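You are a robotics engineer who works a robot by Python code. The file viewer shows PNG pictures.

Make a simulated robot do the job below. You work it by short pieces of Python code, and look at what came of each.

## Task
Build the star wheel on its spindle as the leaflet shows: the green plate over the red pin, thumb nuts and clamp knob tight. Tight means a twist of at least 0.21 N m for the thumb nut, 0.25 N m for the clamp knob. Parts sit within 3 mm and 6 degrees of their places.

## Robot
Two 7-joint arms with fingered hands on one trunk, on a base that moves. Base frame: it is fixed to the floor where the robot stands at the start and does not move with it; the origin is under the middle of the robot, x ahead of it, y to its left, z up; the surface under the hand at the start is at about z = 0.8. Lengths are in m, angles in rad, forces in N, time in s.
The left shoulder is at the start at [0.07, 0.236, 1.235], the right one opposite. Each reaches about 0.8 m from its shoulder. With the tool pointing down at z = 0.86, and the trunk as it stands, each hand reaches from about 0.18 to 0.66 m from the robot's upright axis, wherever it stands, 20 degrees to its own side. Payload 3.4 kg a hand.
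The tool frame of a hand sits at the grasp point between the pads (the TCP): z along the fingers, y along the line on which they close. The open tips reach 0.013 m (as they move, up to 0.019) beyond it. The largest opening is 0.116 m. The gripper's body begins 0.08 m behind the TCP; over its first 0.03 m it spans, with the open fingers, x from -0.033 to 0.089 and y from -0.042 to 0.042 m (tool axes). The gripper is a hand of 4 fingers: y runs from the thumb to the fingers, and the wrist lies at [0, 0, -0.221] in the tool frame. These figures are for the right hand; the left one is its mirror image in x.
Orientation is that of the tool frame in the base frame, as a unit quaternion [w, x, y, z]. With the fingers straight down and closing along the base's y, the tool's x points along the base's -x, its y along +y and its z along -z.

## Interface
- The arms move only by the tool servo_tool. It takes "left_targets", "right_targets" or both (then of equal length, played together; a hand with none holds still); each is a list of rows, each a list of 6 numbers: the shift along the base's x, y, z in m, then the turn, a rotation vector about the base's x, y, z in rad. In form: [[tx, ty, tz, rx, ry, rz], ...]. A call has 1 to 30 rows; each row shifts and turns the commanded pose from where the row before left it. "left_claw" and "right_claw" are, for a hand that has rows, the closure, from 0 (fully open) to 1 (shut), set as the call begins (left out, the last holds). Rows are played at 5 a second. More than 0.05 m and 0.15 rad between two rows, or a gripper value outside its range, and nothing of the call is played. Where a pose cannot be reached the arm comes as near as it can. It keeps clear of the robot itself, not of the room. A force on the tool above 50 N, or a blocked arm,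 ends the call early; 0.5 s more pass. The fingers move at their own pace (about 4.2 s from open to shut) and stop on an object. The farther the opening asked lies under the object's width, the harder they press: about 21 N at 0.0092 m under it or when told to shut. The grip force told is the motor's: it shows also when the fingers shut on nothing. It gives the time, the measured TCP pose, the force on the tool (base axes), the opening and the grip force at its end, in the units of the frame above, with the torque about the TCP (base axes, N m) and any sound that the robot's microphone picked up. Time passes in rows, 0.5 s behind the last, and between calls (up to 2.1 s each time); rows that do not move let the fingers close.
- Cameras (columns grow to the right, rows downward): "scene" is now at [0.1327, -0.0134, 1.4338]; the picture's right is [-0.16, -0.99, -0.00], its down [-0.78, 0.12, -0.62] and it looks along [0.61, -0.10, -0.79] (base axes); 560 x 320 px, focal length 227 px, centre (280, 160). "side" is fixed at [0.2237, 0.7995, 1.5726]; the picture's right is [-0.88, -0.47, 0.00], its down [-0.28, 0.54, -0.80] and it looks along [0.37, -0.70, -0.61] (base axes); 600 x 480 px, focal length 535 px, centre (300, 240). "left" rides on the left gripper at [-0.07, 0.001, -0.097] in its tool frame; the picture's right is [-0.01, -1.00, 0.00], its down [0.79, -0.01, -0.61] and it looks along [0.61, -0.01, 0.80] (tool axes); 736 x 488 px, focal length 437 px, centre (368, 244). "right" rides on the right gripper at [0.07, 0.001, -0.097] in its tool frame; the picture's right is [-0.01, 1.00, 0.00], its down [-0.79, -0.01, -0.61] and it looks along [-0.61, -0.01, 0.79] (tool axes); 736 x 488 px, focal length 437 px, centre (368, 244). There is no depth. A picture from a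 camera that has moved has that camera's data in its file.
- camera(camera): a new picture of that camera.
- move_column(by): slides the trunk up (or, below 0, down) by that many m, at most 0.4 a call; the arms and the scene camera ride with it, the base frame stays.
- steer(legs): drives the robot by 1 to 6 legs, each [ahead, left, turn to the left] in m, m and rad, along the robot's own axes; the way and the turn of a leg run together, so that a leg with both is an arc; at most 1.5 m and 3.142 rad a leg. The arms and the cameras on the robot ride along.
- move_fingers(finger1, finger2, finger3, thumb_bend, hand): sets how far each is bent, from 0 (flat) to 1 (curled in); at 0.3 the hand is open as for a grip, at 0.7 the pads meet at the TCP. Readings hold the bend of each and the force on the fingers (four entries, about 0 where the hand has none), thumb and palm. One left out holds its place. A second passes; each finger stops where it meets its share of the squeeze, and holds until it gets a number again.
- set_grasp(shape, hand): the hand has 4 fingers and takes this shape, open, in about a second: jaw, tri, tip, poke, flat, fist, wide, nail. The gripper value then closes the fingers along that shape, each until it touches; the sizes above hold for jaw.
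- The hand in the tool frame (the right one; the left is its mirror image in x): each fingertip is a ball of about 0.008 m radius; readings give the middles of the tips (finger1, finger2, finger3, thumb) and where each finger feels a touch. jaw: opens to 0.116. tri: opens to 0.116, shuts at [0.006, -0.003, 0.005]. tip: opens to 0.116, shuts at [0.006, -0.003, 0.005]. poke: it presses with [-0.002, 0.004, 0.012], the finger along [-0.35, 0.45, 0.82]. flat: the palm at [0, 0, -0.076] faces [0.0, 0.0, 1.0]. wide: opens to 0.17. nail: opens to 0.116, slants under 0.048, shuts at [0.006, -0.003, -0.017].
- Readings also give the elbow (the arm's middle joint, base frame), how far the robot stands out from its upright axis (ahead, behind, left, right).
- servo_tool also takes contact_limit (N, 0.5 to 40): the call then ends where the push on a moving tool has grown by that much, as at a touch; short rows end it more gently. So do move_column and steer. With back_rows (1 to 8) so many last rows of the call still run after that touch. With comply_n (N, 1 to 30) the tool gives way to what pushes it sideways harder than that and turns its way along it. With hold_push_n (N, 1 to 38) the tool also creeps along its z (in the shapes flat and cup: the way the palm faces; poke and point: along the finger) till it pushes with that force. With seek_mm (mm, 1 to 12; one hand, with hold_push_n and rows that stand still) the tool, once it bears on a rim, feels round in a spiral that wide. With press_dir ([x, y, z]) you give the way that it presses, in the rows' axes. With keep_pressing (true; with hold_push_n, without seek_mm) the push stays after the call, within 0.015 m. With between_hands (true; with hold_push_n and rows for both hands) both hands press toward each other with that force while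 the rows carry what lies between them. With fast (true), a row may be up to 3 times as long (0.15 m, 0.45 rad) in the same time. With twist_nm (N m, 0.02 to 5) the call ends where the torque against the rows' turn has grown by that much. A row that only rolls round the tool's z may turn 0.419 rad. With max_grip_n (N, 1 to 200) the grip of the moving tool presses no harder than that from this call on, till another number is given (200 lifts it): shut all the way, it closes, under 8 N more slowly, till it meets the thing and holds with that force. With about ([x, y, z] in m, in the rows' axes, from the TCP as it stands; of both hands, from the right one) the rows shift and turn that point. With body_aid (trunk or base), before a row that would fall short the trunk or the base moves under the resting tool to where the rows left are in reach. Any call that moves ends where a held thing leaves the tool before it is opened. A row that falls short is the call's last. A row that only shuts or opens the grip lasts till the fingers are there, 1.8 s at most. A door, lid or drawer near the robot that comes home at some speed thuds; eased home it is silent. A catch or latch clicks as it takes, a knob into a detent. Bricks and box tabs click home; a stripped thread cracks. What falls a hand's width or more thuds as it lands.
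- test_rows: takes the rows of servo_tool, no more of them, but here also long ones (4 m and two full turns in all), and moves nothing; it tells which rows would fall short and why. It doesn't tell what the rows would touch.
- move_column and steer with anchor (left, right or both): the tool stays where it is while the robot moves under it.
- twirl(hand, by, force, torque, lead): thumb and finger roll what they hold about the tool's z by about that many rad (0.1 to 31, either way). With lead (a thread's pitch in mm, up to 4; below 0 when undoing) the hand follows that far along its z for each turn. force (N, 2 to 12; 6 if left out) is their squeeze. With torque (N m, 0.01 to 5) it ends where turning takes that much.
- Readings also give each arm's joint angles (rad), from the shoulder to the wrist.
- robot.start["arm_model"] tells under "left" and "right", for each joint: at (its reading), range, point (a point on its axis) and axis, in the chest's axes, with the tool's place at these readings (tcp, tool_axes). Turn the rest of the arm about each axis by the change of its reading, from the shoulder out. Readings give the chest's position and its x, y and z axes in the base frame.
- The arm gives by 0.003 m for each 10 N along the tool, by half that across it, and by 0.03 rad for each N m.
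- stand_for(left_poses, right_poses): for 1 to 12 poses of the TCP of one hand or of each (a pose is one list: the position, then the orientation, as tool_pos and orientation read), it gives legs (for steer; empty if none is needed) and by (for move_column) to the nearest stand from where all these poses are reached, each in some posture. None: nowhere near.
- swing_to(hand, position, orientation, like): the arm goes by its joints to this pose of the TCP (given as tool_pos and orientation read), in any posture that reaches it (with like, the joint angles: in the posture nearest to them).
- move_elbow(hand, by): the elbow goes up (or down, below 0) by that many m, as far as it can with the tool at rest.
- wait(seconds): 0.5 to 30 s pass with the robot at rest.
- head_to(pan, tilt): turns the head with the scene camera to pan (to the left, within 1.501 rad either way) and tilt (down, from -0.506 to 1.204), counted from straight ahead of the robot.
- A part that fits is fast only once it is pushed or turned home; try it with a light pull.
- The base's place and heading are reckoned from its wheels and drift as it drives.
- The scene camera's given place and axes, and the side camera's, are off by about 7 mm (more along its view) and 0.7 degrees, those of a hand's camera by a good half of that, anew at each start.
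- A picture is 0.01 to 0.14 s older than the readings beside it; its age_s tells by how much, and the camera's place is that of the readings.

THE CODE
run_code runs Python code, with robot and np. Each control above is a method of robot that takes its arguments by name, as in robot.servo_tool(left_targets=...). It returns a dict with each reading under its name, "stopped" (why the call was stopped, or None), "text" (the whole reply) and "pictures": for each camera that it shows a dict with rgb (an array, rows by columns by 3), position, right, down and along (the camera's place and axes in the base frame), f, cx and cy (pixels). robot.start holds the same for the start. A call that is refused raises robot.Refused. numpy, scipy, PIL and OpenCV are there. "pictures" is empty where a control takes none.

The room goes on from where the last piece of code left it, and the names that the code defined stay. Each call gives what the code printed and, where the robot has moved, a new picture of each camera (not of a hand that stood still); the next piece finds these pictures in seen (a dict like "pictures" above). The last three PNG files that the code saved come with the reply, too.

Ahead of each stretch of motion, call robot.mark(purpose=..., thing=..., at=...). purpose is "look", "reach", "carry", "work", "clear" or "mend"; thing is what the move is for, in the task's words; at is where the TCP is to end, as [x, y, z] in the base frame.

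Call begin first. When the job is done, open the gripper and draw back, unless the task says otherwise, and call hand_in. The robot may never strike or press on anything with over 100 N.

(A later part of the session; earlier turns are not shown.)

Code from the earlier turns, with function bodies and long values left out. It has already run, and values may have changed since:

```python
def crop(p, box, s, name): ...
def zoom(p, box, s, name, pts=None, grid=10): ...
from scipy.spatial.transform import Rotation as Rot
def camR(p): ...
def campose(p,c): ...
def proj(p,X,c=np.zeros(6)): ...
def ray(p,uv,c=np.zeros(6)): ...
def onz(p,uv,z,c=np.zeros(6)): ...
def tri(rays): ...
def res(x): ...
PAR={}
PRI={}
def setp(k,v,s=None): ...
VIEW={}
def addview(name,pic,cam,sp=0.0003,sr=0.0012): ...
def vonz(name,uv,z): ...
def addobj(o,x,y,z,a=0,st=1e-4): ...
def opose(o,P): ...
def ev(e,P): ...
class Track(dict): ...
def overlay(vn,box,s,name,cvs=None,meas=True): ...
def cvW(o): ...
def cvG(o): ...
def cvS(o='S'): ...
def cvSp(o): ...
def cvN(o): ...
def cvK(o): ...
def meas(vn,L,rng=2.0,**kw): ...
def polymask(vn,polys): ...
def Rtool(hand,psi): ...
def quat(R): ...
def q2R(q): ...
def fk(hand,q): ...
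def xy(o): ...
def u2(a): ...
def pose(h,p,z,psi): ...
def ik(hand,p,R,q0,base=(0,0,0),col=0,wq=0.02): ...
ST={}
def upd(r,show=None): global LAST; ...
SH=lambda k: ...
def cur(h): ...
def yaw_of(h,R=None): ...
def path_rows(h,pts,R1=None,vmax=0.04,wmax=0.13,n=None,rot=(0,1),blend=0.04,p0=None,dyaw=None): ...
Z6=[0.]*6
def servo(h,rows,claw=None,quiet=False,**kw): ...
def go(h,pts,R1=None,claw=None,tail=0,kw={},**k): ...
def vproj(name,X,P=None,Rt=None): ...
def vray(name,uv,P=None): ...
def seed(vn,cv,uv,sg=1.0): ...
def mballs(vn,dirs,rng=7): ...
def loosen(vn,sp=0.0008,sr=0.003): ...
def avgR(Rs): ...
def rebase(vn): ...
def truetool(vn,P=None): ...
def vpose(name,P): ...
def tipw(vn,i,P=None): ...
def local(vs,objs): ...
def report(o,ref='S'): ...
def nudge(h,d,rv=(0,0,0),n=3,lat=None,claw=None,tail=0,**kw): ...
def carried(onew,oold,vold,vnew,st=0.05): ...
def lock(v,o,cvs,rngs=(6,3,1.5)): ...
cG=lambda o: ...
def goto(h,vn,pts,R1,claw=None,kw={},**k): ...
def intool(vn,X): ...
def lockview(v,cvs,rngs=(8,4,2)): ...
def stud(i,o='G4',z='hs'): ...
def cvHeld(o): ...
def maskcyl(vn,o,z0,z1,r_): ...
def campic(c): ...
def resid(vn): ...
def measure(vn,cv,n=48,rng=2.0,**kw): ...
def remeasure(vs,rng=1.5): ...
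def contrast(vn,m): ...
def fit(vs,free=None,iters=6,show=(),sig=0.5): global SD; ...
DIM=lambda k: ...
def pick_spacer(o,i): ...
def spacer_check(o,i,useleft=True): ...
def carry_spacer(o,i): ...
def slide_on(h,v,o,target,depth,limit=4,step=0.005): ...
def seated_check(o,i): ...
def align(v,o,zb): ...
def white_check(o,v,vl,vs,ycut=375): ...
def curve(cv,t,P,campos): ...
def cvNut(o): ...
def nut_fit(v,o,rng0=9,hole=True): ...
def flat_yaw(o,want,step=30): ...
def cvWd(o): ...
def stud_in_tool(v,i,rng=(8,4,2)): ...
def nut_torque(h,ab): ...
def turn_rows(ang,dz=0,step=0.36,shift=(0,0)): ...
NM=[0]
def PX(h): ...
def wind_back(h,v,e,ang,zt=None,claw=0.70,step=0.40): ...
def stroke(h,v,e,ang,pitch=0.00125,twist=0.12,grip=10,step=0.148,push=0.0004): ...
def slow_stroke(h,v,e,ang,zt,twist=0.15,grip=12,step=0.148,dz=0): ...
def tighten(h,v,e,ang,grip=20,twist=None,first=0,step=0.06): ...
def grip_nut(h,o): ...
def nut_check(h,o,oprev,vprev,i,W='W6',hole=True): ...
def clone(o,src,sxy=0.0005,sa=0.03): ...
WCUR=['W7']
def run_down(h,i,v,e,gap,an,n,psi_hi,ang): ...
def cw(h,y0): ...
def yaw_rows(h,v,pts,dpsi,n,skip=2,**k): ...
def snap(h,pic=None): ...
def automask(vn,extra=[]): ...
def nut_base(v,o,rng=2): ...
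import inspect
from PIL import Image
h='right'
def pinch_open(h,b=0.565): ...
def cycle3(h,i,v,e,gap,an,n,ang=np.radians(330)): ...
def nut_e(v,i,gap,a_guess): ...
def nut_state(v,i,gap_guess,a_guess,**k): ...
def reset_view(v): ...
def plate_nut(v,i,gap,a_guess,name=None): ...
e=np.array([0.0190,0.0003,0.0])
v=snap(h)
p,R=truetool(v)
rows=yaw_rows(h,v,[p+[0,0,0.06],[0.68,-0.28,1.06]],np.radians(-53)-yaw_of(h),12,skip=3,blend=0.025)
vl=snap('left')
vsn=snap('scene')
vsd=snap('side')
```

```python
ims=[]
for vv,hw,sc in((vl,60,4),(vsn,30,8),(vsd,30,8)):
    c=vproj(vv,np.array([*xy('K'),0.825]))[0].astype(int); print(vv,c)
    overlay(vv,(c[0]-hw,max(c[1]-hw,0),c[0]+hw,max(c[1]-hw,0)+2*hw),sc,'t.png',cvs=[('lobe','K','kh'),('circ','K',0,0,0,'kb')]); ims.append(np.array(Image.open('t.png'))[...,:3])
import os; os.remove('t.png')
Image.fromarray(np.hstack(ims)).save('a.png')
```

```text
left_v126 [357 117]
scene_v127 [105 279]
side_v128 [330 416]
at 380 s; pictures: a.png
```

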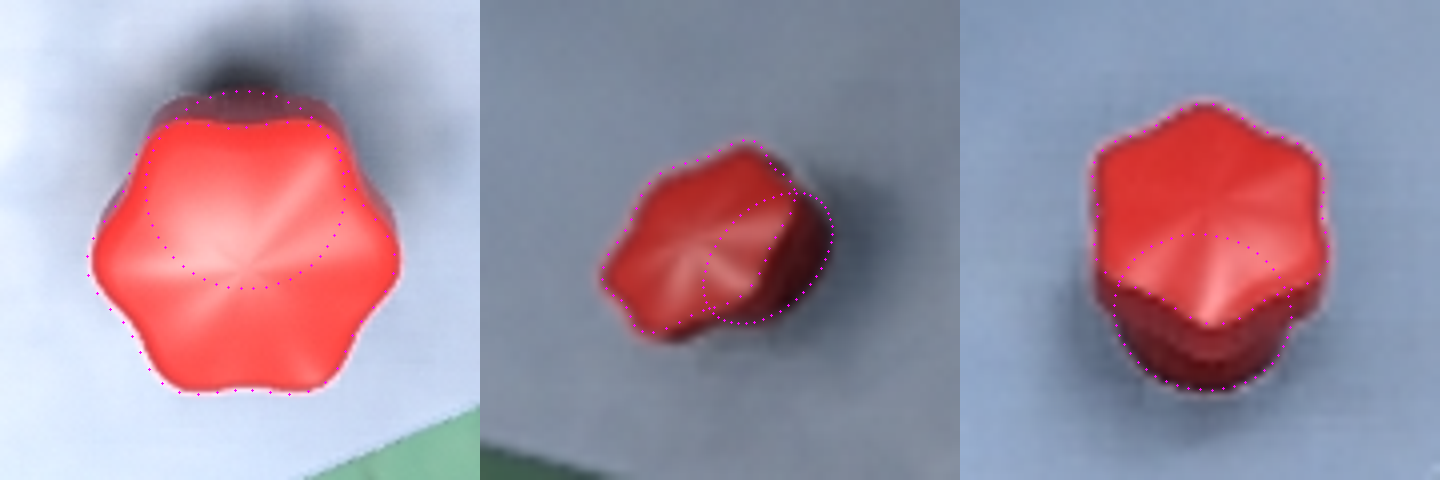

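```python
h='left'
addobj('K2',PAR['K.x'],PAR['K.y'],PAR['tz'],PAR['K.a']); PRI['K2.z']=(PAR['tz'],0.0005)
lock(vl,'K2',[(('lobe','K2','kh'),72)],(4,2,1.5)); print(xy('K2'),PAR['K2.z'],np.degrees(PAR['K2.a']))
psi=PAR['K2.a']+np.pi/2; print(np.degrees(psi))
p,R=truetool(vl); tgt=np.r_[xy('K2'),0.862]
rows=yaw_rows(h,vl,[tgt+[0,0,0.05],tgt],psi-yaw_of(h,R),9,skip=0,blend=0.04)
print(np.abs(rows).max(0)); t=robot.test_rows(left_targets=rows.tolist())['text']; print(t[:200])
if t.startswith('every'):
    robot.mark(purpose='reach',thing='clamp knob',at=[float(tgt[0]),float(tgt[1]),0.834])
    r=servo(h,rows,0.52)
    v=snap(h); automask(v)
    addobj('K3',*xy('K2'),PAR['K2.z'],PAR['K2.a']); PRI['K3.z']=(PAR['K2.z'],0.0015)
    lock(v,'K3',[(('lobe','K3','kh'),96)],(10,6,3,1.5))
    print(intool(v,opose('K3',PAR)[1]+[0,0,PAR['kh']]),xy('K3'),PAR['K3.z'],np.degrees(PAR['K3.a']),np.degrees(yaw_of(h)))
    overlay(v,(220,20,520,260),4,'b.png',cvs=[('lobe','K3','kh'),('lobe','K3',0.021),('circ','K3',0,0,0,'kb')])
```

```text
[0.4111 0.3185] 0.8019436306386527 -62.85759613279726
27.142403867202738
[0.0064 0.006  0.0223 0.002  0.0075 0.1344]
every row is in reach
left fingertips at the last pose, as now bent (base frame): [[0.414, 0.353, 0.857], [0.391, 0.316, 0.856], [0.395, 0.307, 0.856], [0.44, 0.302, 0.857]]
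t 382.1 stop: None | pos [0.4103, 0.3179, 0.8602] q [0.0, -0.233, 0.972, -0.001] F [-0.2, -0.2, -0.3] T [-0.03, 0.0, -0.01] w 0.0553 g 0.0 ff [0.0, 0.1, 0.0, 0.0, 0.0, 0.0] q [1.356, 1.634, -1.92, 2.19, -1.909, 1.11, -0.668]
  >> ["left joints allow a turn about the tool's z of: [2.269, -3.665]"]
[-0.0011  0.0008  0.0243] [0.4112 0.3188] 0.8016750863856856 -62.88106406043105 26.960226424166528
at 382 s; pictures: scene, left, side, b.png
```

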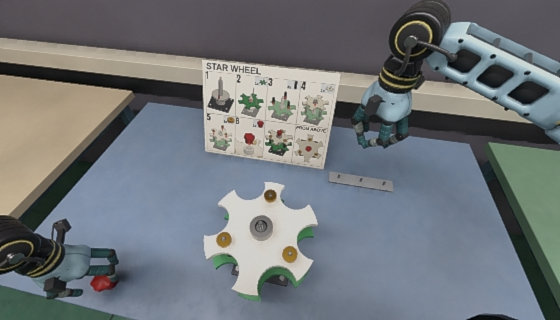

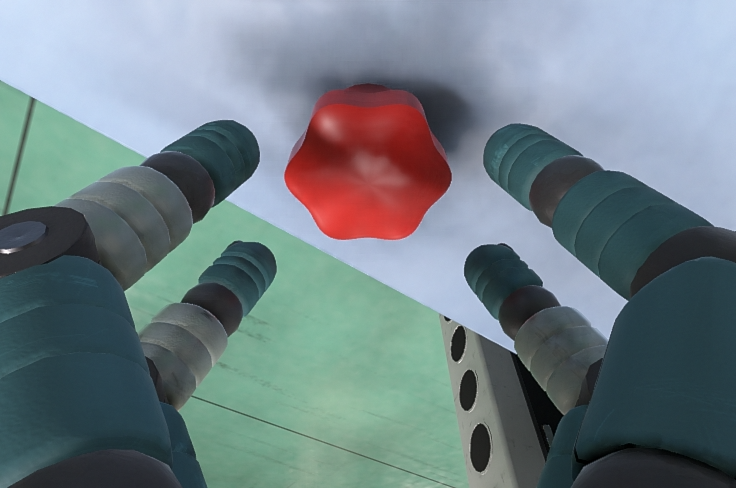

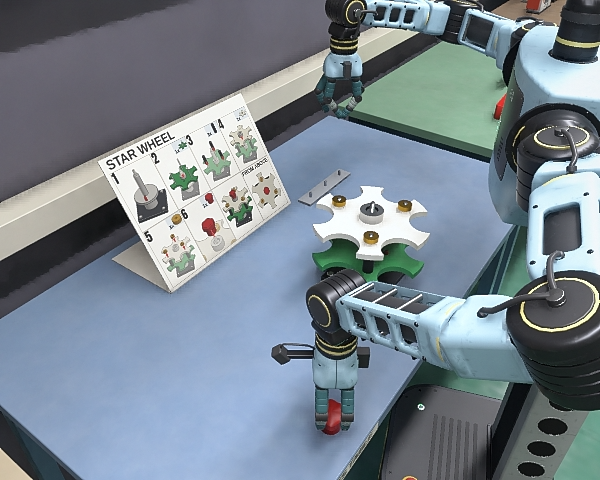

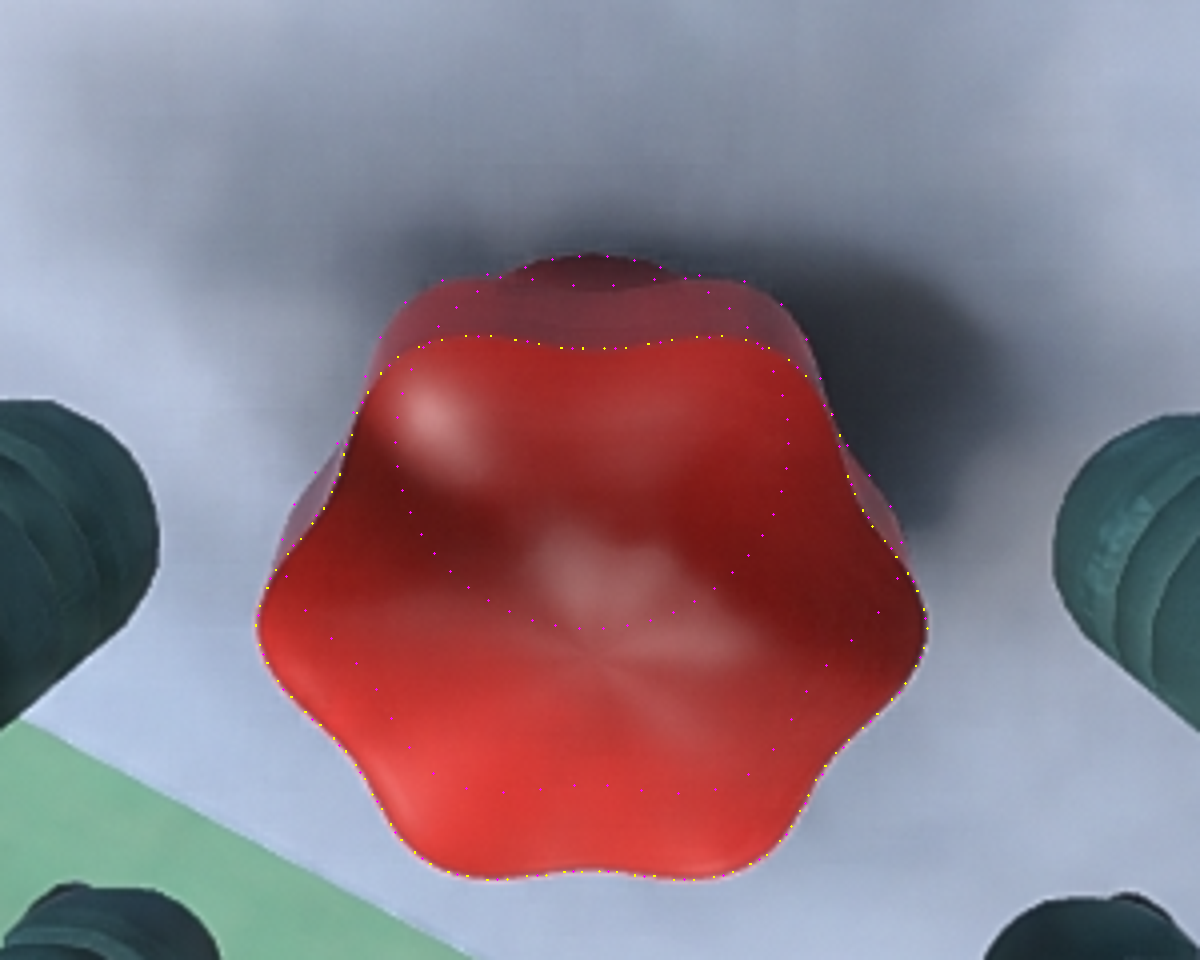

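```python
p,R=truetool(v); ek=intool(v,opose('K3',PAR)[1]+[0,0,PAR['kh']]); d=R@np.array([ek[0],ek[1],0]); d[2]=-0.0256
r=nudge(h,d,n=4,lat=2,contact_limit=6)
if not r['stopped']:
    r=servo(h,[Z6],1.0,max_grip_n=14); print(ST['left_fingertips'],ST['left_touch'])
    v=snap(h); automask(v)
    addobj('K4',*xy('K3'),PAR['K3.z'],PAR['K3.a']); PRI['K4.z']=(PAR['K3.z'],0.002)
    lock(v,'K4',[(('lobe','K4','kh'),96)],(10,6,3,1.5))
    print(intool(v,opose('K4',PAR)[1]+[0,0,PAR['kh']]),xy('K4'),PAR['K4.z'],np.degrees(PAR['K4.a']),np.degrees(yaw_of(h)))
    overlay(v,(220,80,520,340),4,'b.png',cvs=[('lobe','K4','kh'),('lobe','K4',0.021),('circ','K4',0,0,0,'kb')])
```

```text
t 383.6 stop: None | pos [0.4111, 0.3209, 0.8362] q [0.0, -0.233, 0.972, -0.002] F [0.1, 0.2, -1.3] T [0.02, 0.01, 0.01] w 0.0553 g 0.0 ff [0.0, 0.0, 0.0, 0.1, 0.1, 0.0] q [1.311, 1.58, -1.95, 2.133, -1.944, 1.038, -0.649]
  >> ["left joints allow a turn about the tool's z of: [2.269, -3.491]"]
t 385.4 stop: None | pos [0.4109, 0.3209, 0.836] q [0.0, -0.233, 0.972, -0.002] F [0.1, -0.2, -0.2] T [0.01, 0.04, 0.01] w 0.0301 g 13.9 ff [12.9, 13.7, 12.0, 0.0, 11.7, 0.0] q [1.311, 1.58, -1.95, 2.133, -1.944, 1.037, -0.649]
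  >> ['left_mean force: [0.02, 0.02, -0.09]', 'right_mean force: [-0.03, 0.12, -0.19]', "left joints allow a turn about the tool's z of: [2.269, -3.491]"]
[[-0.019, 0.0211, 0.0042], [0.0195, 0.0217, 0.0039], [0.019, -0.0237, 0.0048], [-0.0189, -0.0211, 0.0046]] [[-0.0155, 0.0181, 0.0038], [0.0155, 0.0196, 0.0044], [0.0162, -0.0187, 0.0042], [-0.0164, -0.0176, 0.0042]]
[ 0.0004 -0.0002 -0.0004] [0.4106 0.3194] 0.8024450588971661 -62.0616382101133 26.960148423253397
at 385 s; pictures: scene, left, side, b.png
```

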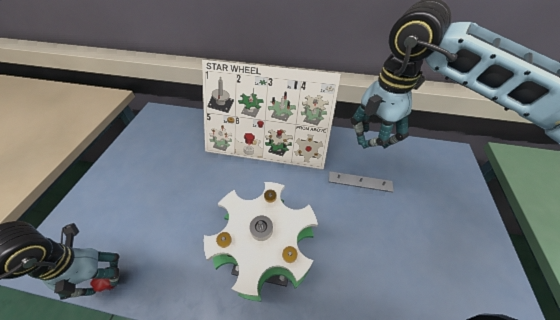

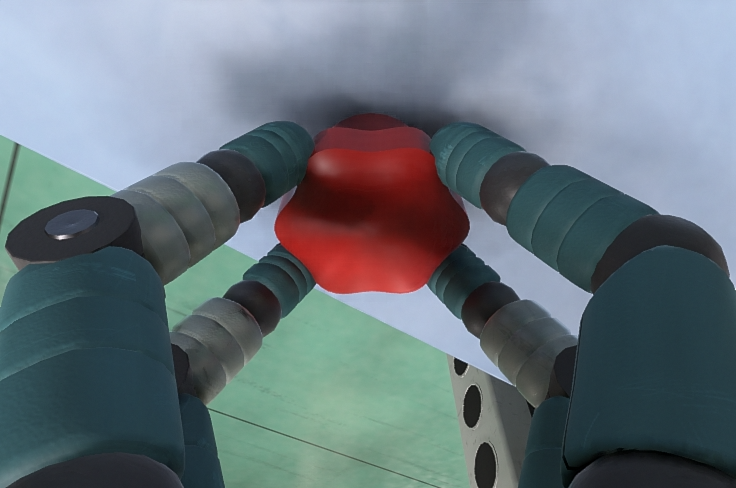

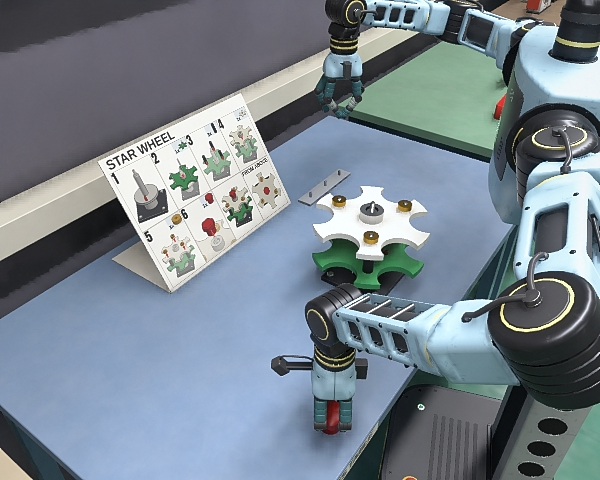

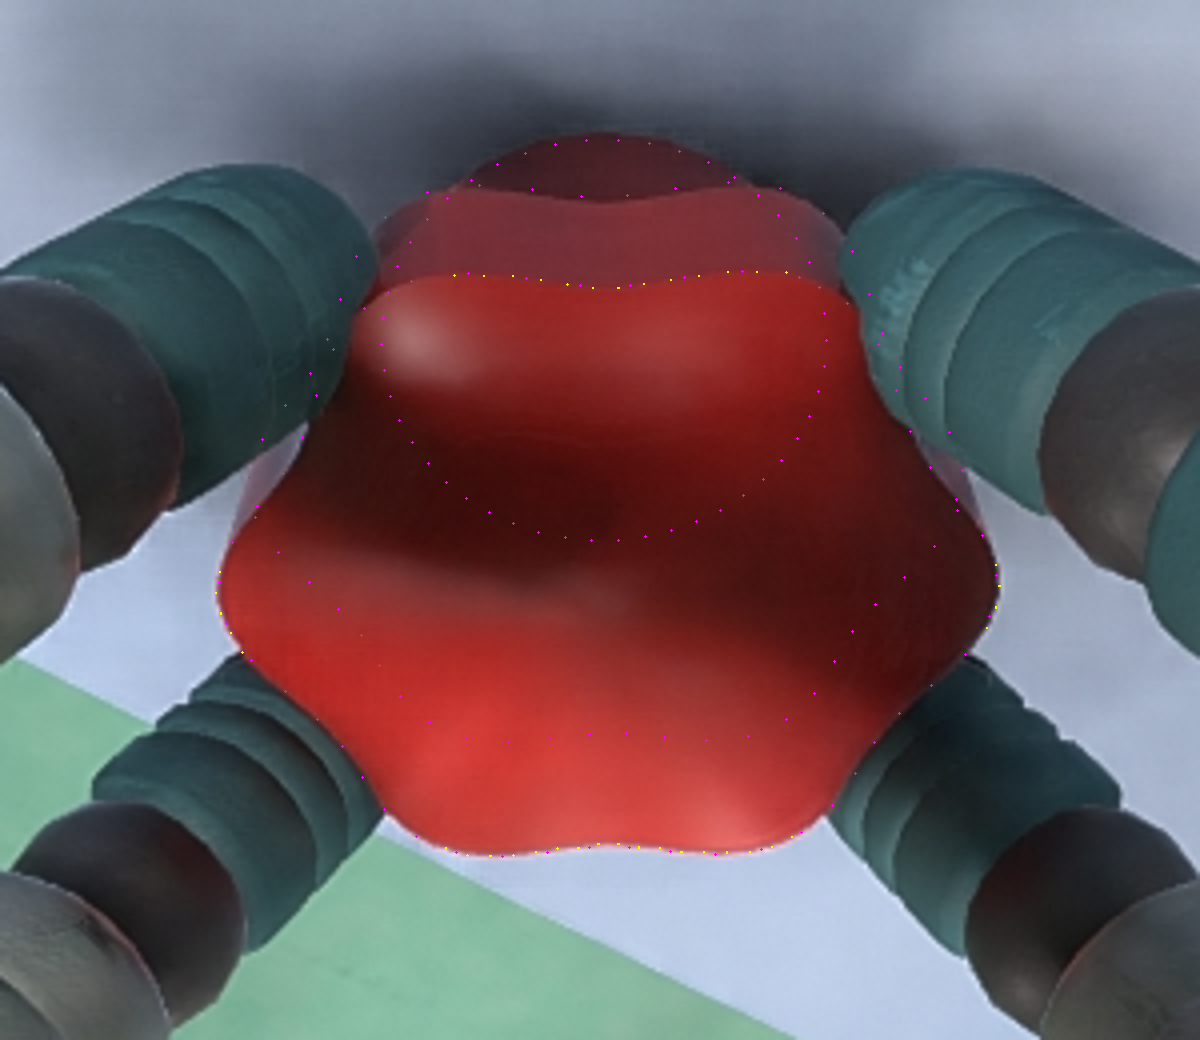

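```python
p,R=truetool(v); ek=intool(v,opose('K4',PAR)[1]+[0,0,PAR['kh']]); vK=v
S=xy('S'); pts=[p+[0,0,0.07],[0.47,0.13,1.06],[S[0],S[1],1.06],[S[0],S[1],1.036]]
rows=yaw_rows(h,v,pts,np.radians(157)-yaw_of(h,R),19,skip=1,blend=[0.035,0.07,0.012])
print(np.abs(rows).max(0),np.linalg.norm(rows[:,:3],axis=1).max()); t=robot.test_rows(left_targets=rows.tolist())['text']; print(t[:200])
if t.startswith('every'):
    robot.mark(purpose='carry',thing='clamp knob',at=[float(S[0]),float(S[1]),1.015])
    r=servo(h,rows)
    v=snap(h); vr=snap('right'); vsd=snap('side'); vsn=snap('scene')
```

```text
[0.0082 0.0322 0.023  0.0035 0.     0.1344] 0.035237913646963784
every row is in reach
left fingertips at the last pose, as now bent (base frame): [[0.475, -0.064, 1.032], [0.51, -0.079, 1.032], [0.527, -0.038, 1.03], [0.491, -0.025, 1.032]]
t 390.5 stop: None | pos [0.4999, -0.0511, 1.0354] q [0.001, 0.98, -0.199, -0.003] F [0.7, 0.9, 0.1] T [0.0, -0.01, 0.03] w 0.0301 g 14.3 ff [13.1, 14.1, 13.1, 0.0, 12.6, 0.1] q [1.782, 0.326, -1.672, 2.04, -1.403, 1.449, 2.658]
  >> ["left joints allow a turn about the tool's z of: [5.585, -0.349]"]
at 391 s; pictures: scene, left, side
```

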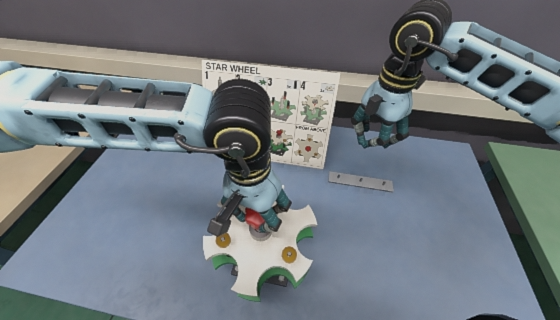

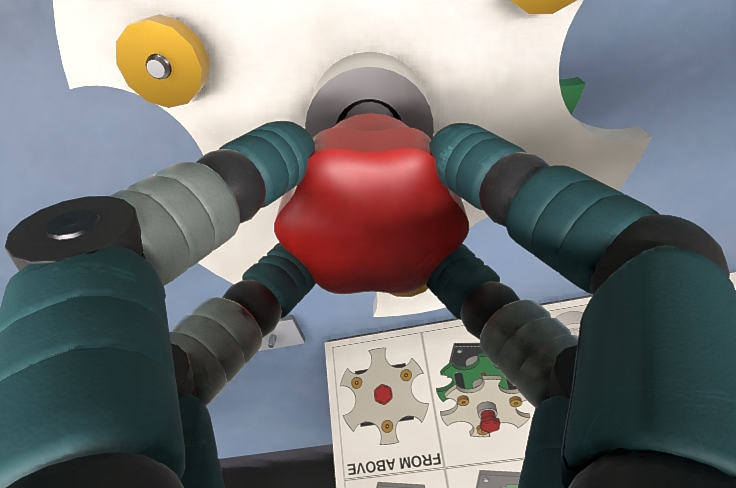

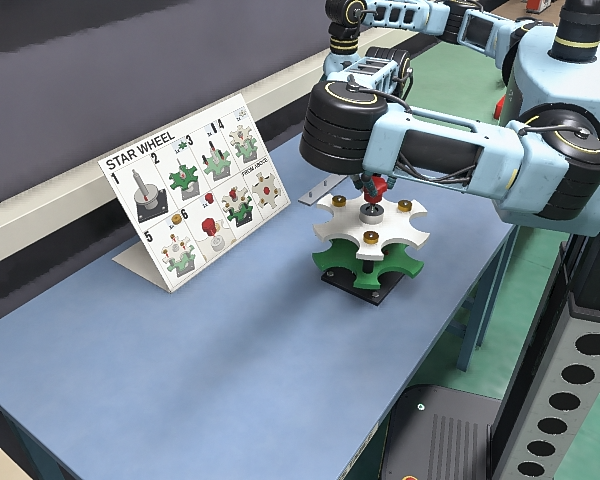

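```python
W=WCUR[0]; addobj('W9',PAR[W+'.x'],PAR[W+'.y'],PAR[W+'.z'],PAR[W+'.a'])
PRI['W9.x']=(PAR['S.x'],0.0004); PRI['W9.y']=(PAR['S.y'],0.0004); PRI['W9.z']=(PAR[W+'.z'],1e-5)
carried('K5','K4',vK,v,st=0.005); automask(v)
lock(v,'K5',[(('lobe','K5','kh'),96)],(4,2,1.5))
print('knob top in tool',intool(v,curve(('pt','K5',0,0,'kh'),[0],PAR,None)[0]),'bottom',intool(v,opose('K5',PAR)[1]))
kb_t=intool(v,opose('K5',PAR)[1]); VIEW[v]['meas'].pop(('lobe','K5','kh'))
maskcyl(v,'K5',0,0.034,0.026) if False else None
```

```text
knob top in tool [ 0.0003 -0.0001 -0.0007] bottom [ 0.0001 -0.0002  0.0333]
at 391 s; pictures: none, as the robot has not moved
```

```python
def knob_view(v,o,Wn,rngs=(8,5,3,1.5)):
    automask(v); maskcyl(v,o,0.021,0.034,0.027); maskcyl(v,o,0,0.021,0.0195)
    for g_ in rngs: meas(v,cvWd(Wn)[:3],g_); fit([v],local([v],[Wn]),iters=4)
    automask(v)
knob_view(v,'K5','W9')
p,R=truetool(v); kb=p+R@kb_t; print('tool',p,R[:,2],'knob bottom',kb,'S',xy('S'),'W',xy('W9'),np.degrees(PAR['W9.a']-PAR['W8.a']),'off mm',(xy('S')-kb[:2])*1000)
overlay(v,(40,0,700,330),2,'b.png',cvs=[c for c,_ in cvWd('W9')[:3]])
im=Image.fromarray(VIEW[vr]['p']['rgb']).crop((300,400,460,488)).resize((960,528),Image.BICUBIC); im.save('a.png')
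```

```text
tool [ 0.5017 -0.0519  1.0359] [-0.0057 -0.0018 -1.    ] knob bottom [ 0.5017 -0.0518  1.0026] S [ 0.5013 -0.0523] W [ 0.5012 -0.0524] 0.3954148250438197 off mm [-0.4337 -0.4434]
at 391 s; pictures: b.png, a.png
```

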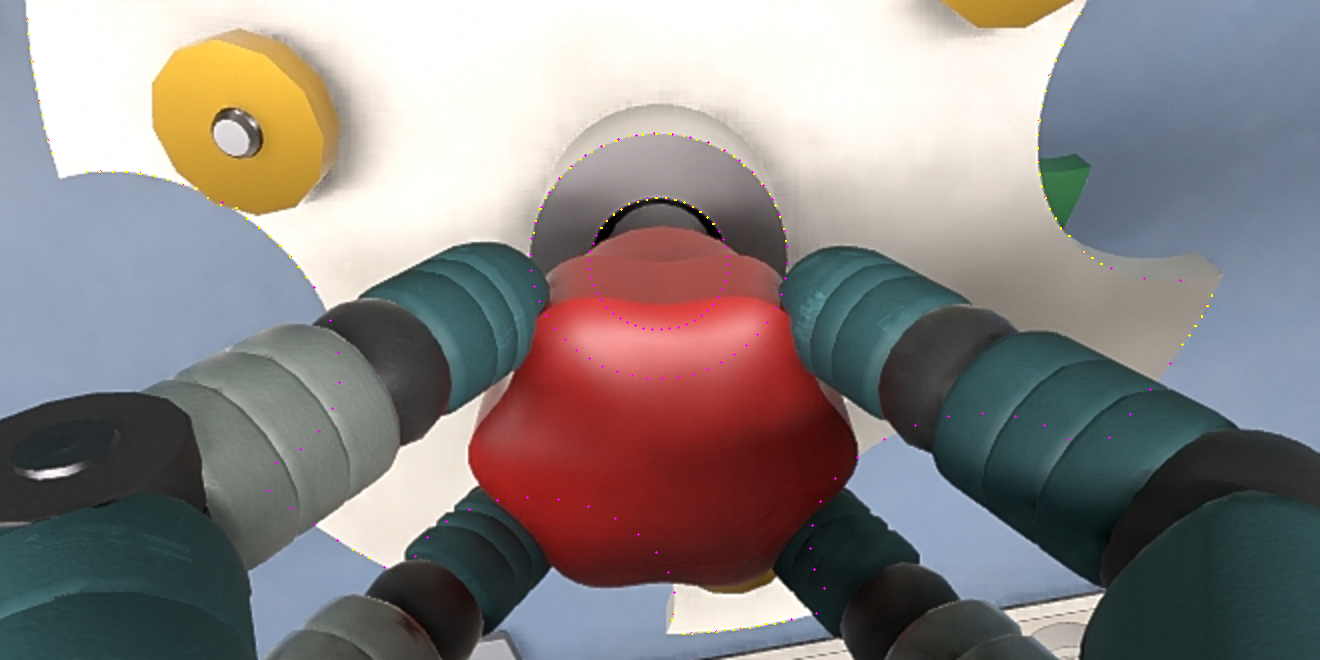

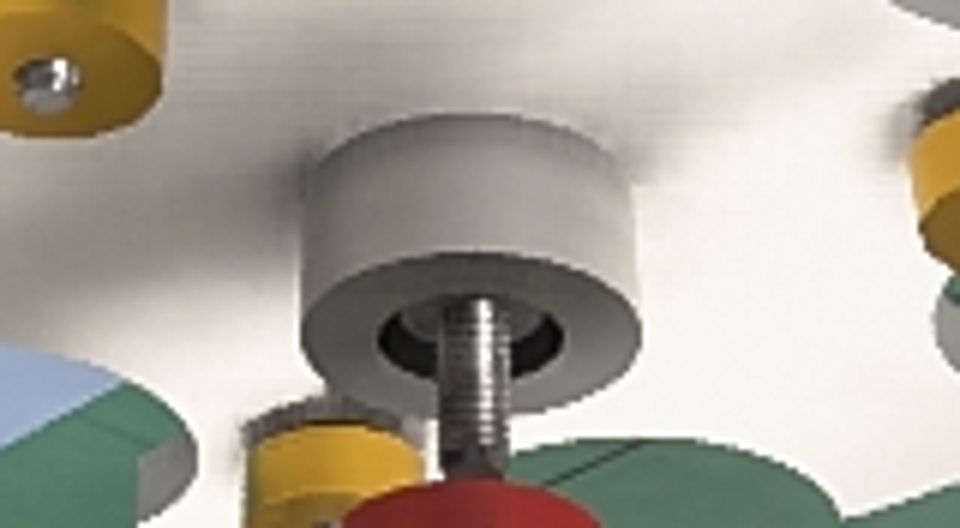

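```python
rv=np.cross(R[:,2],[0,0,-1]); Rn=Rot.from_rotvec(rv).as_matrix()@R; kb=p+Rn@kb_t; d=np.r_[xy('S')-kb[:2],-0.026]
r=nudge(h,d,rv=rv,n=10,lat=2,contact_limit=3)
def kstate(vprev,oprev,da=0,shot=True,held=True):
    v=snap('left'); NM[0]+=1; o=f'K{NM[0]}'; Wn=f'W{NM[0]}'; W=WCUR[0]
    addobj(Wn,PAR[W+'.x'],PAR[W+'.y'],PAR[W+'.z'],PAR[W+'.a']); PRI[Wn+'.x']=(PAR['S.x'],0.0004); PRI[Wn+'.y']=(PAR['S.y'],0.0004); PRI[Wn+'.z']=(PAR[W+'.z'],1e-5)
    if held: carried(o,oprev,vprev,v,st=0.005)
    else: addobj(o,PAR[oprev+'.x'],PAR[oprev+'.y'],PAR[oprev+'.z'],PAR[oprev+'.a']+da,st=0.003)
    knob_view(v,o,Wn)
    if held:
        carried(o,oprev,vprev,v,st=0.005); a=PAR[oprev+'.a']+da; PAR[o+'.a']+=np.round((a-PAR[o+'.a'])/2/np.pi)*2*np.pi; PRI[o+'.a']=(PAR[o+'.a'],0.5)
    lock(v,o,[(('lobe',o,'kh'),96)],(10,6,3,1.5)); WCUR[0]=Wn
    p,R=truetool(v); e=intool(v,curve(('pt',o,0,0,'kh'),[0],PAR,None)[0]); gap=PAR[o+'.z']-(PAR[Wn+'.z']+PAR['th']+PAR['hh'])
    print('knob top in tool',e,'gap mm',round(gap*1000,2),'knob angle',round(np.degrees(PAR[o+'.a']),1),'hand',round(np.degrees(yaw_of('left',R)),1),'axis off',np.round((xy(o)-xy('S'))*1000,2),'tool',p,R[:,2],'plate turned',round(np.degrees(PAR[Wn+'.a']-PAR['W8.a']),2))
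    if shot: overlay(v,(40,0,700,330),2,'b.png',cvs=[c for c,_ in cvWd(Wn)[:2]]+[('lobe',o,'kh')])
    return v,o,e,gap
WCUR[0]='W9'
v,o,e,gap=kstate(v,'K5')
def rcrop(name='a.png'):
    vr=snap('right'); Image.fromarray(VIEW[vr]['p']['rgb']).crop((300,400,460,488)).rotate(180).resize((960,528),Image.BICUBIC).save(name); return vr
vr=rcrop()
```

```text
t 393.0 stop: stopped in row 10 (left hand): the force on the tool changed by as much as was asked; the commanded pose now lies on the row's line, as far along as the tool got | pos [0.5002, -0.0513, 1.0146] q [0.002, 0.981, -0.194, 0.0] F [0.2, -0.2, -1.4] T [-0.03, -0.01, 0.0] w 0.0302 g 14.2 ff [13.5, 14.4, 13.8, 0.0, 12.5, 0.0] q [1.751, 0.323, -1.712, 2.053, -1.461, 1.415, 2.686]
  >> ["left joints allow a turn about the tool's z of: [5.585, -0.349]", "stopped in row 10 (left hand): the force on the tool changed by as much as was asked; the commanded pose now lies on the row's line, as far along as the tool got"]
knob top in tool [ 0.0001 -0.     -0.0009] gap mm 7.56 knob angle 68.3 hand 157.5 axis off [-0.86  0.03] tool [ 0.5004 -0.0523  1.0152] [ 0.0019 -0.0025 -1.    ] plate turned 0.42
at 393 s; pictures: scene, left, side, b.png, a.png
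```

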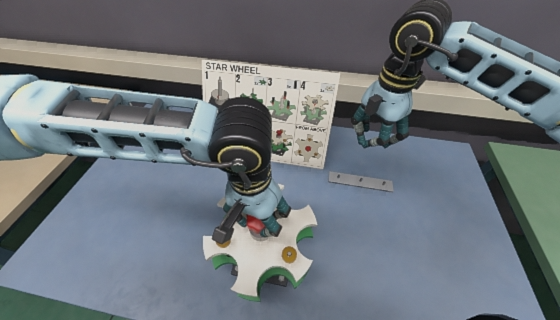

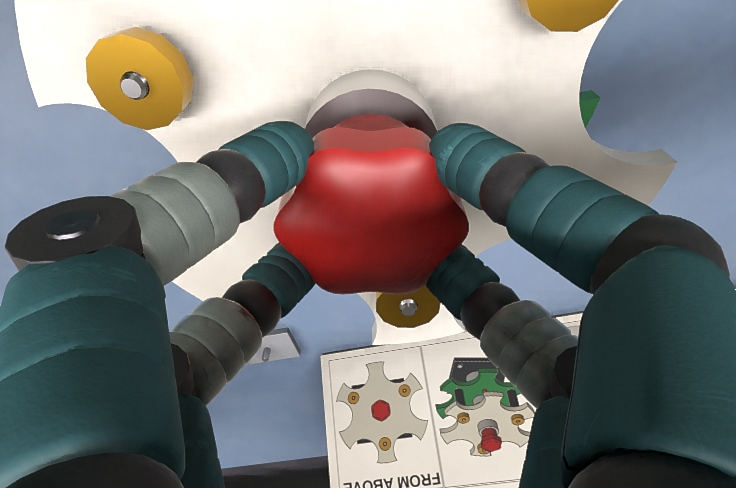

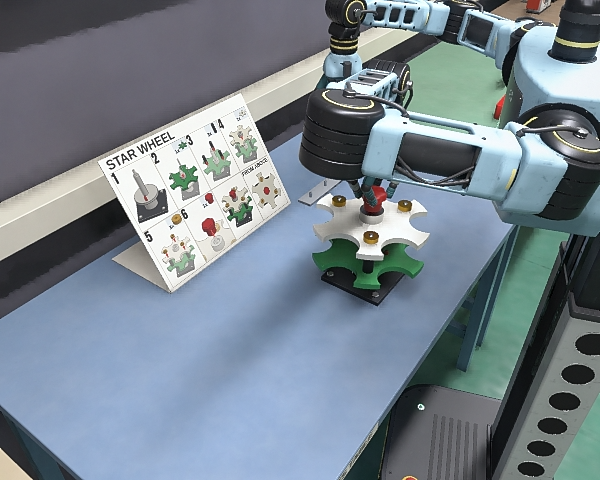

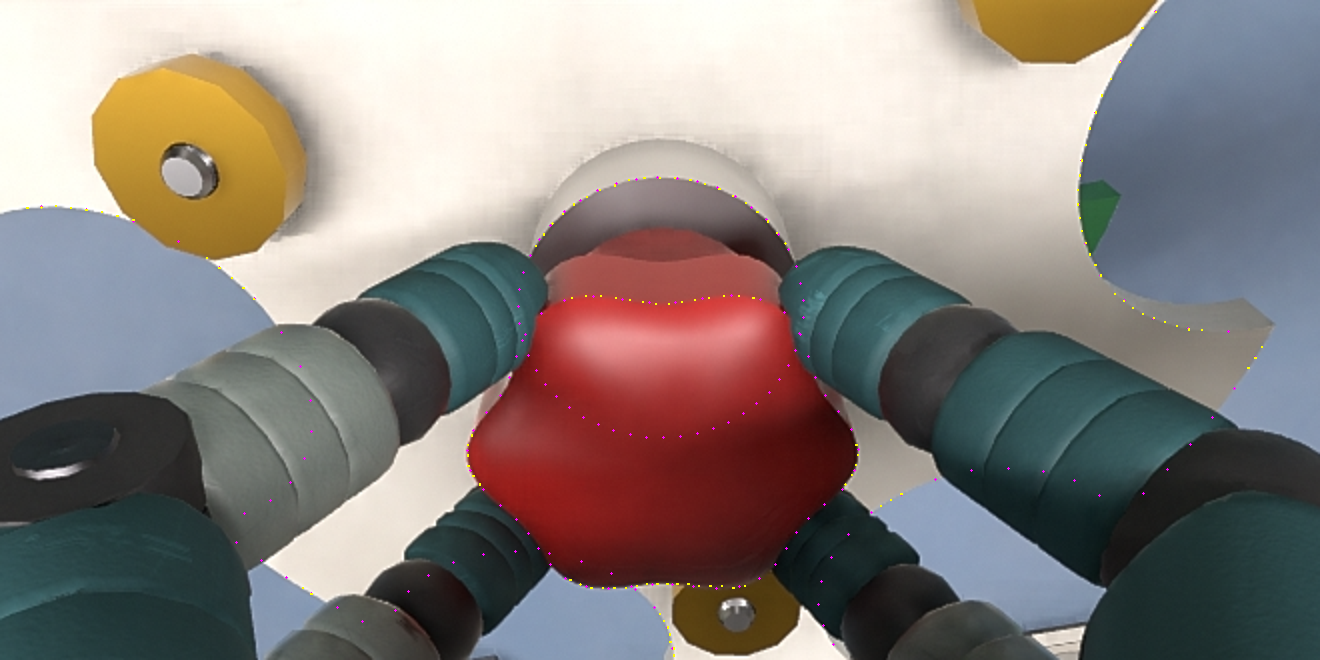

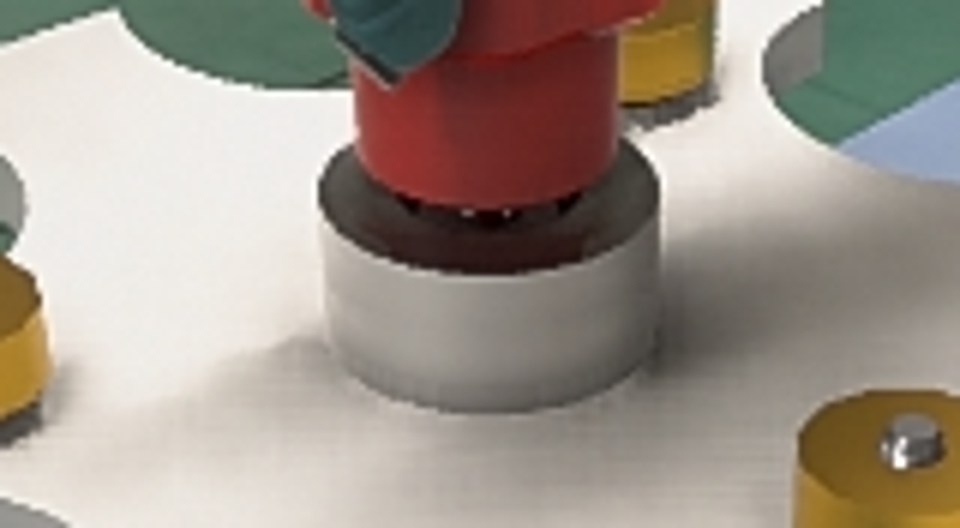

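```python
robot.mark(purpose='work',thing='clamp knob',at=[float(S[0]),float(S[1]),1.007])
ang=np.radians(310); aK0=PAR[o+'.a']
r=servo(h,turn_rows(-ang,0,0.25),hold_push_n=2,twist_nm=0.2)
v,o,e,gap=kstate(v,o,cw(h,yaw_of(h,truetool(v)[1]))); vr=rcrop()
```

```text
t 398.3 stop: None | pos [0.5002, -0.0518, 1.014] q [0.001, 0.972, 0.236, 0.0] F [-0.4, -0.1, 1.3] T [-0.01, 0.03, 0.02] w 0.0307 g 14.1 ff [12.7, 15.0, 13.3, 0.0, 12.7, 0.0] q [1.606, 0.33, -1.6, 2.051, -1.555, 1.538, -2.721]
  >> ["left joints allow a turn about the tool's z of: [0.175, -5.76]"]
knob top in tool [ 0.      0.0001 -0.0013] gap mm 6.31 knob angle -241.8 hand -152.8 axis off [-0.72 -0.1 ] tool [ 0.5006 -0.0523  1.0136] [ 0.0031 -0.0004 -1.    ] plate turned 0.41
at 398 s; pictures: scene, left, side, b.png, a.png
```

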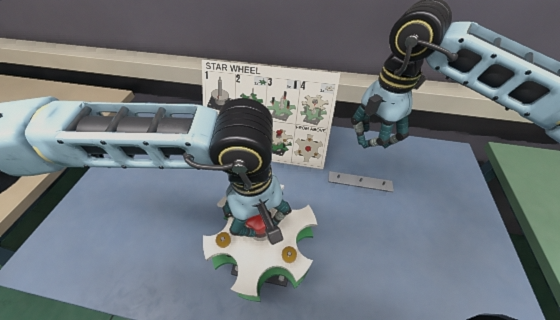

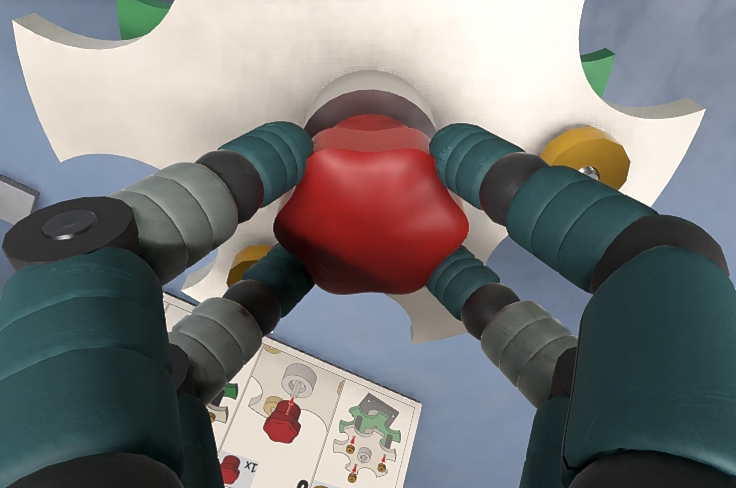

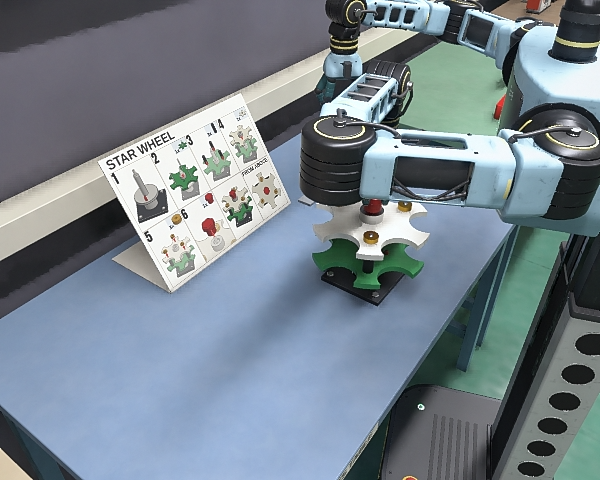

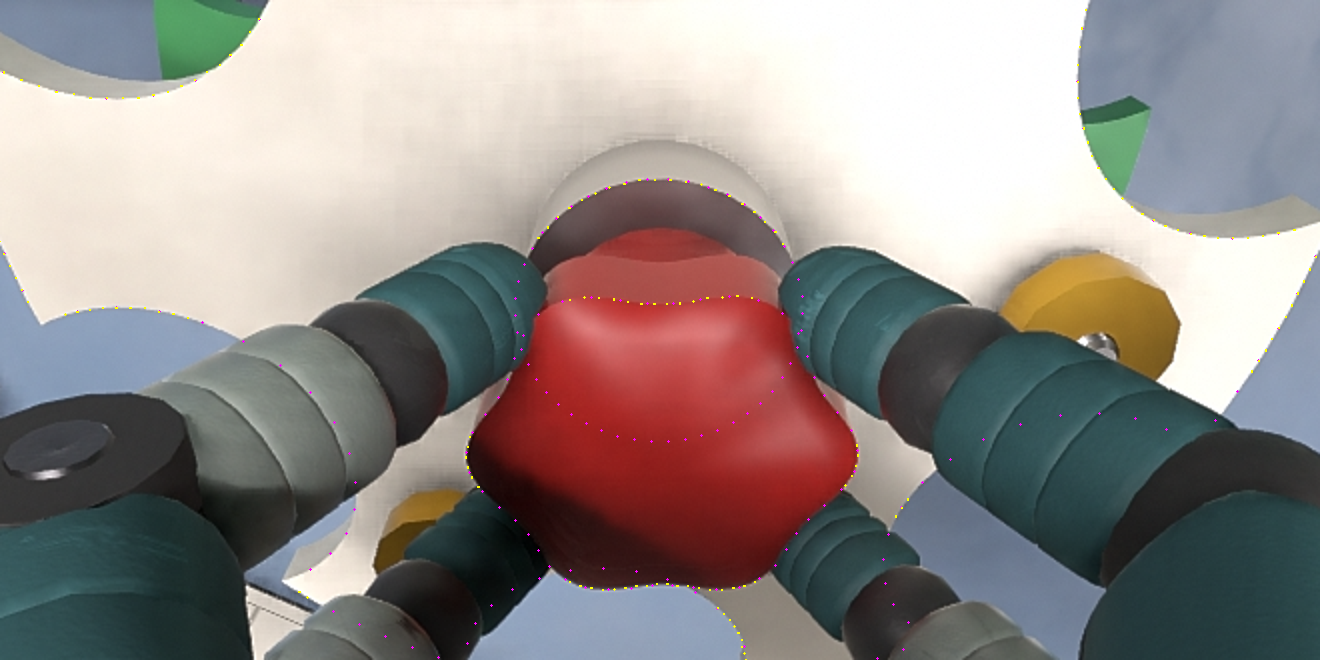

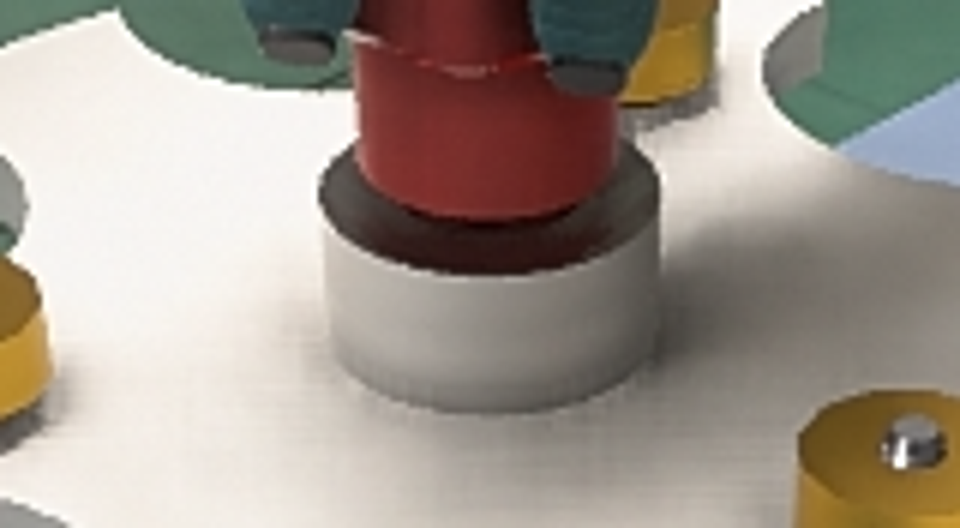

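```python
def kback(v,o,e,ang):
    p,R=truetool(v); d=R@np.array([e[0],e[1],0]); dz=-(e[2]+0.0018)
    want=PAR[o+'.a']+np.pi/2; yy=yaw_of('left',R); a=ang+((want-yy-ang+np.pi/6)%(np.pi/3)-np.pi/6)
    rv=np.cross(R[:,2],[0,0,-1]); n=int(np.ceil((a-0.14-0.2)/0.41))
    rows=[Z6,[d[0],d[1],dz,0,0,0.14]]+[[0,0,0,0,0,(a-0.34)/n]]*n+[[0,0,0,0,0,0.2]]
    return servo('left',rows,0.55)
def kcycle(v,o,e,gap,n,ang=np.radians(300),twist=0.15):
    for k in range(n):
        r=kback(v,o,e,np.radians(300)); v,o,e,g2=kstate(v,o,0,held=False)
        if r['stopped'] or np.linalg.norm(e[:2])>0.002 or abs(e[2]+0.002)>0.0025: return v,o,e,g2,'open'
        y0=yaw_of('left'); r=servo('left',[Z6]+turn_rows(-ang,0,0.33),1.0,hold_push_n=1.5,twist_nm=twist,max_grip_n=14)
        v,o,e,gap=kstate(v,o,cw('left',y0),held=False)
        if r['stopped'] or np.linalg.norm(e[:2])>0.002: return v,o,e,gap,'stopped'
    return v,o,e,gap,'done'
v,o,e,gap,why=kcycle(v,o,e,gap,1); print(why); vr=rcrop()
```

```text
t 402.7 stop: None | pos [0.5014, -0.0512, 1.0113] q [-0.001, 0.962, -0.272, 0.001] F [-0.1, 0.2, 0.5] T [-0.02, -0.01, -0.05] w 0.0521 g 0.0 ff [0.0, 0.1, 0.0, 0.0, 0.0, 0.1] q [1.658, 0.328, -1.649, 2.053, -1.529, 1.487, 2.534]
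  >> ["left joints allow a turn about the tool's z of: [5.411, -0.524]"]
knob top in tool [-0.0001  0.0002 -0.0035] gap mm 6.13 knob angle -242.0 hand 148.4 axis off [-0.29  0.1 ] tool [ 0.5012 -0.052   1.0112] [ 0.0049  0.0008 -1.    ] plate turned 0.46
t 408.9 stop: None | pos [0.5006, -0.0522, 1.0091] q [-0.001, 0.97, 0.244, 0.001] F [2.0, -0.6, 0.9] T [-0.04, -0.01, 0.03] w 0.032 g 14.1 ff [12.3, 14.1, 13.4, 0.0, 11.3, 0.0] q [1.585, 0.326, -1.599, 2.051, -1.574, 1.546, -2.702]
  >> ["left joints allow a turn about the tool's z of: [0.175, -5.585]"]
knob top in tool [-0.0004  0.     -0.0044] gap mm 4.93 knob angle -541.5 hand -151.9 axis off [-0.31 -0.24] tool [ 0.5013 -0.0523  1.009 ] [ 0.0034  0.005  -1.    ] plate turned 0.44
done
at 409 s; pictures: scene, left, side, b.png, a.png
```

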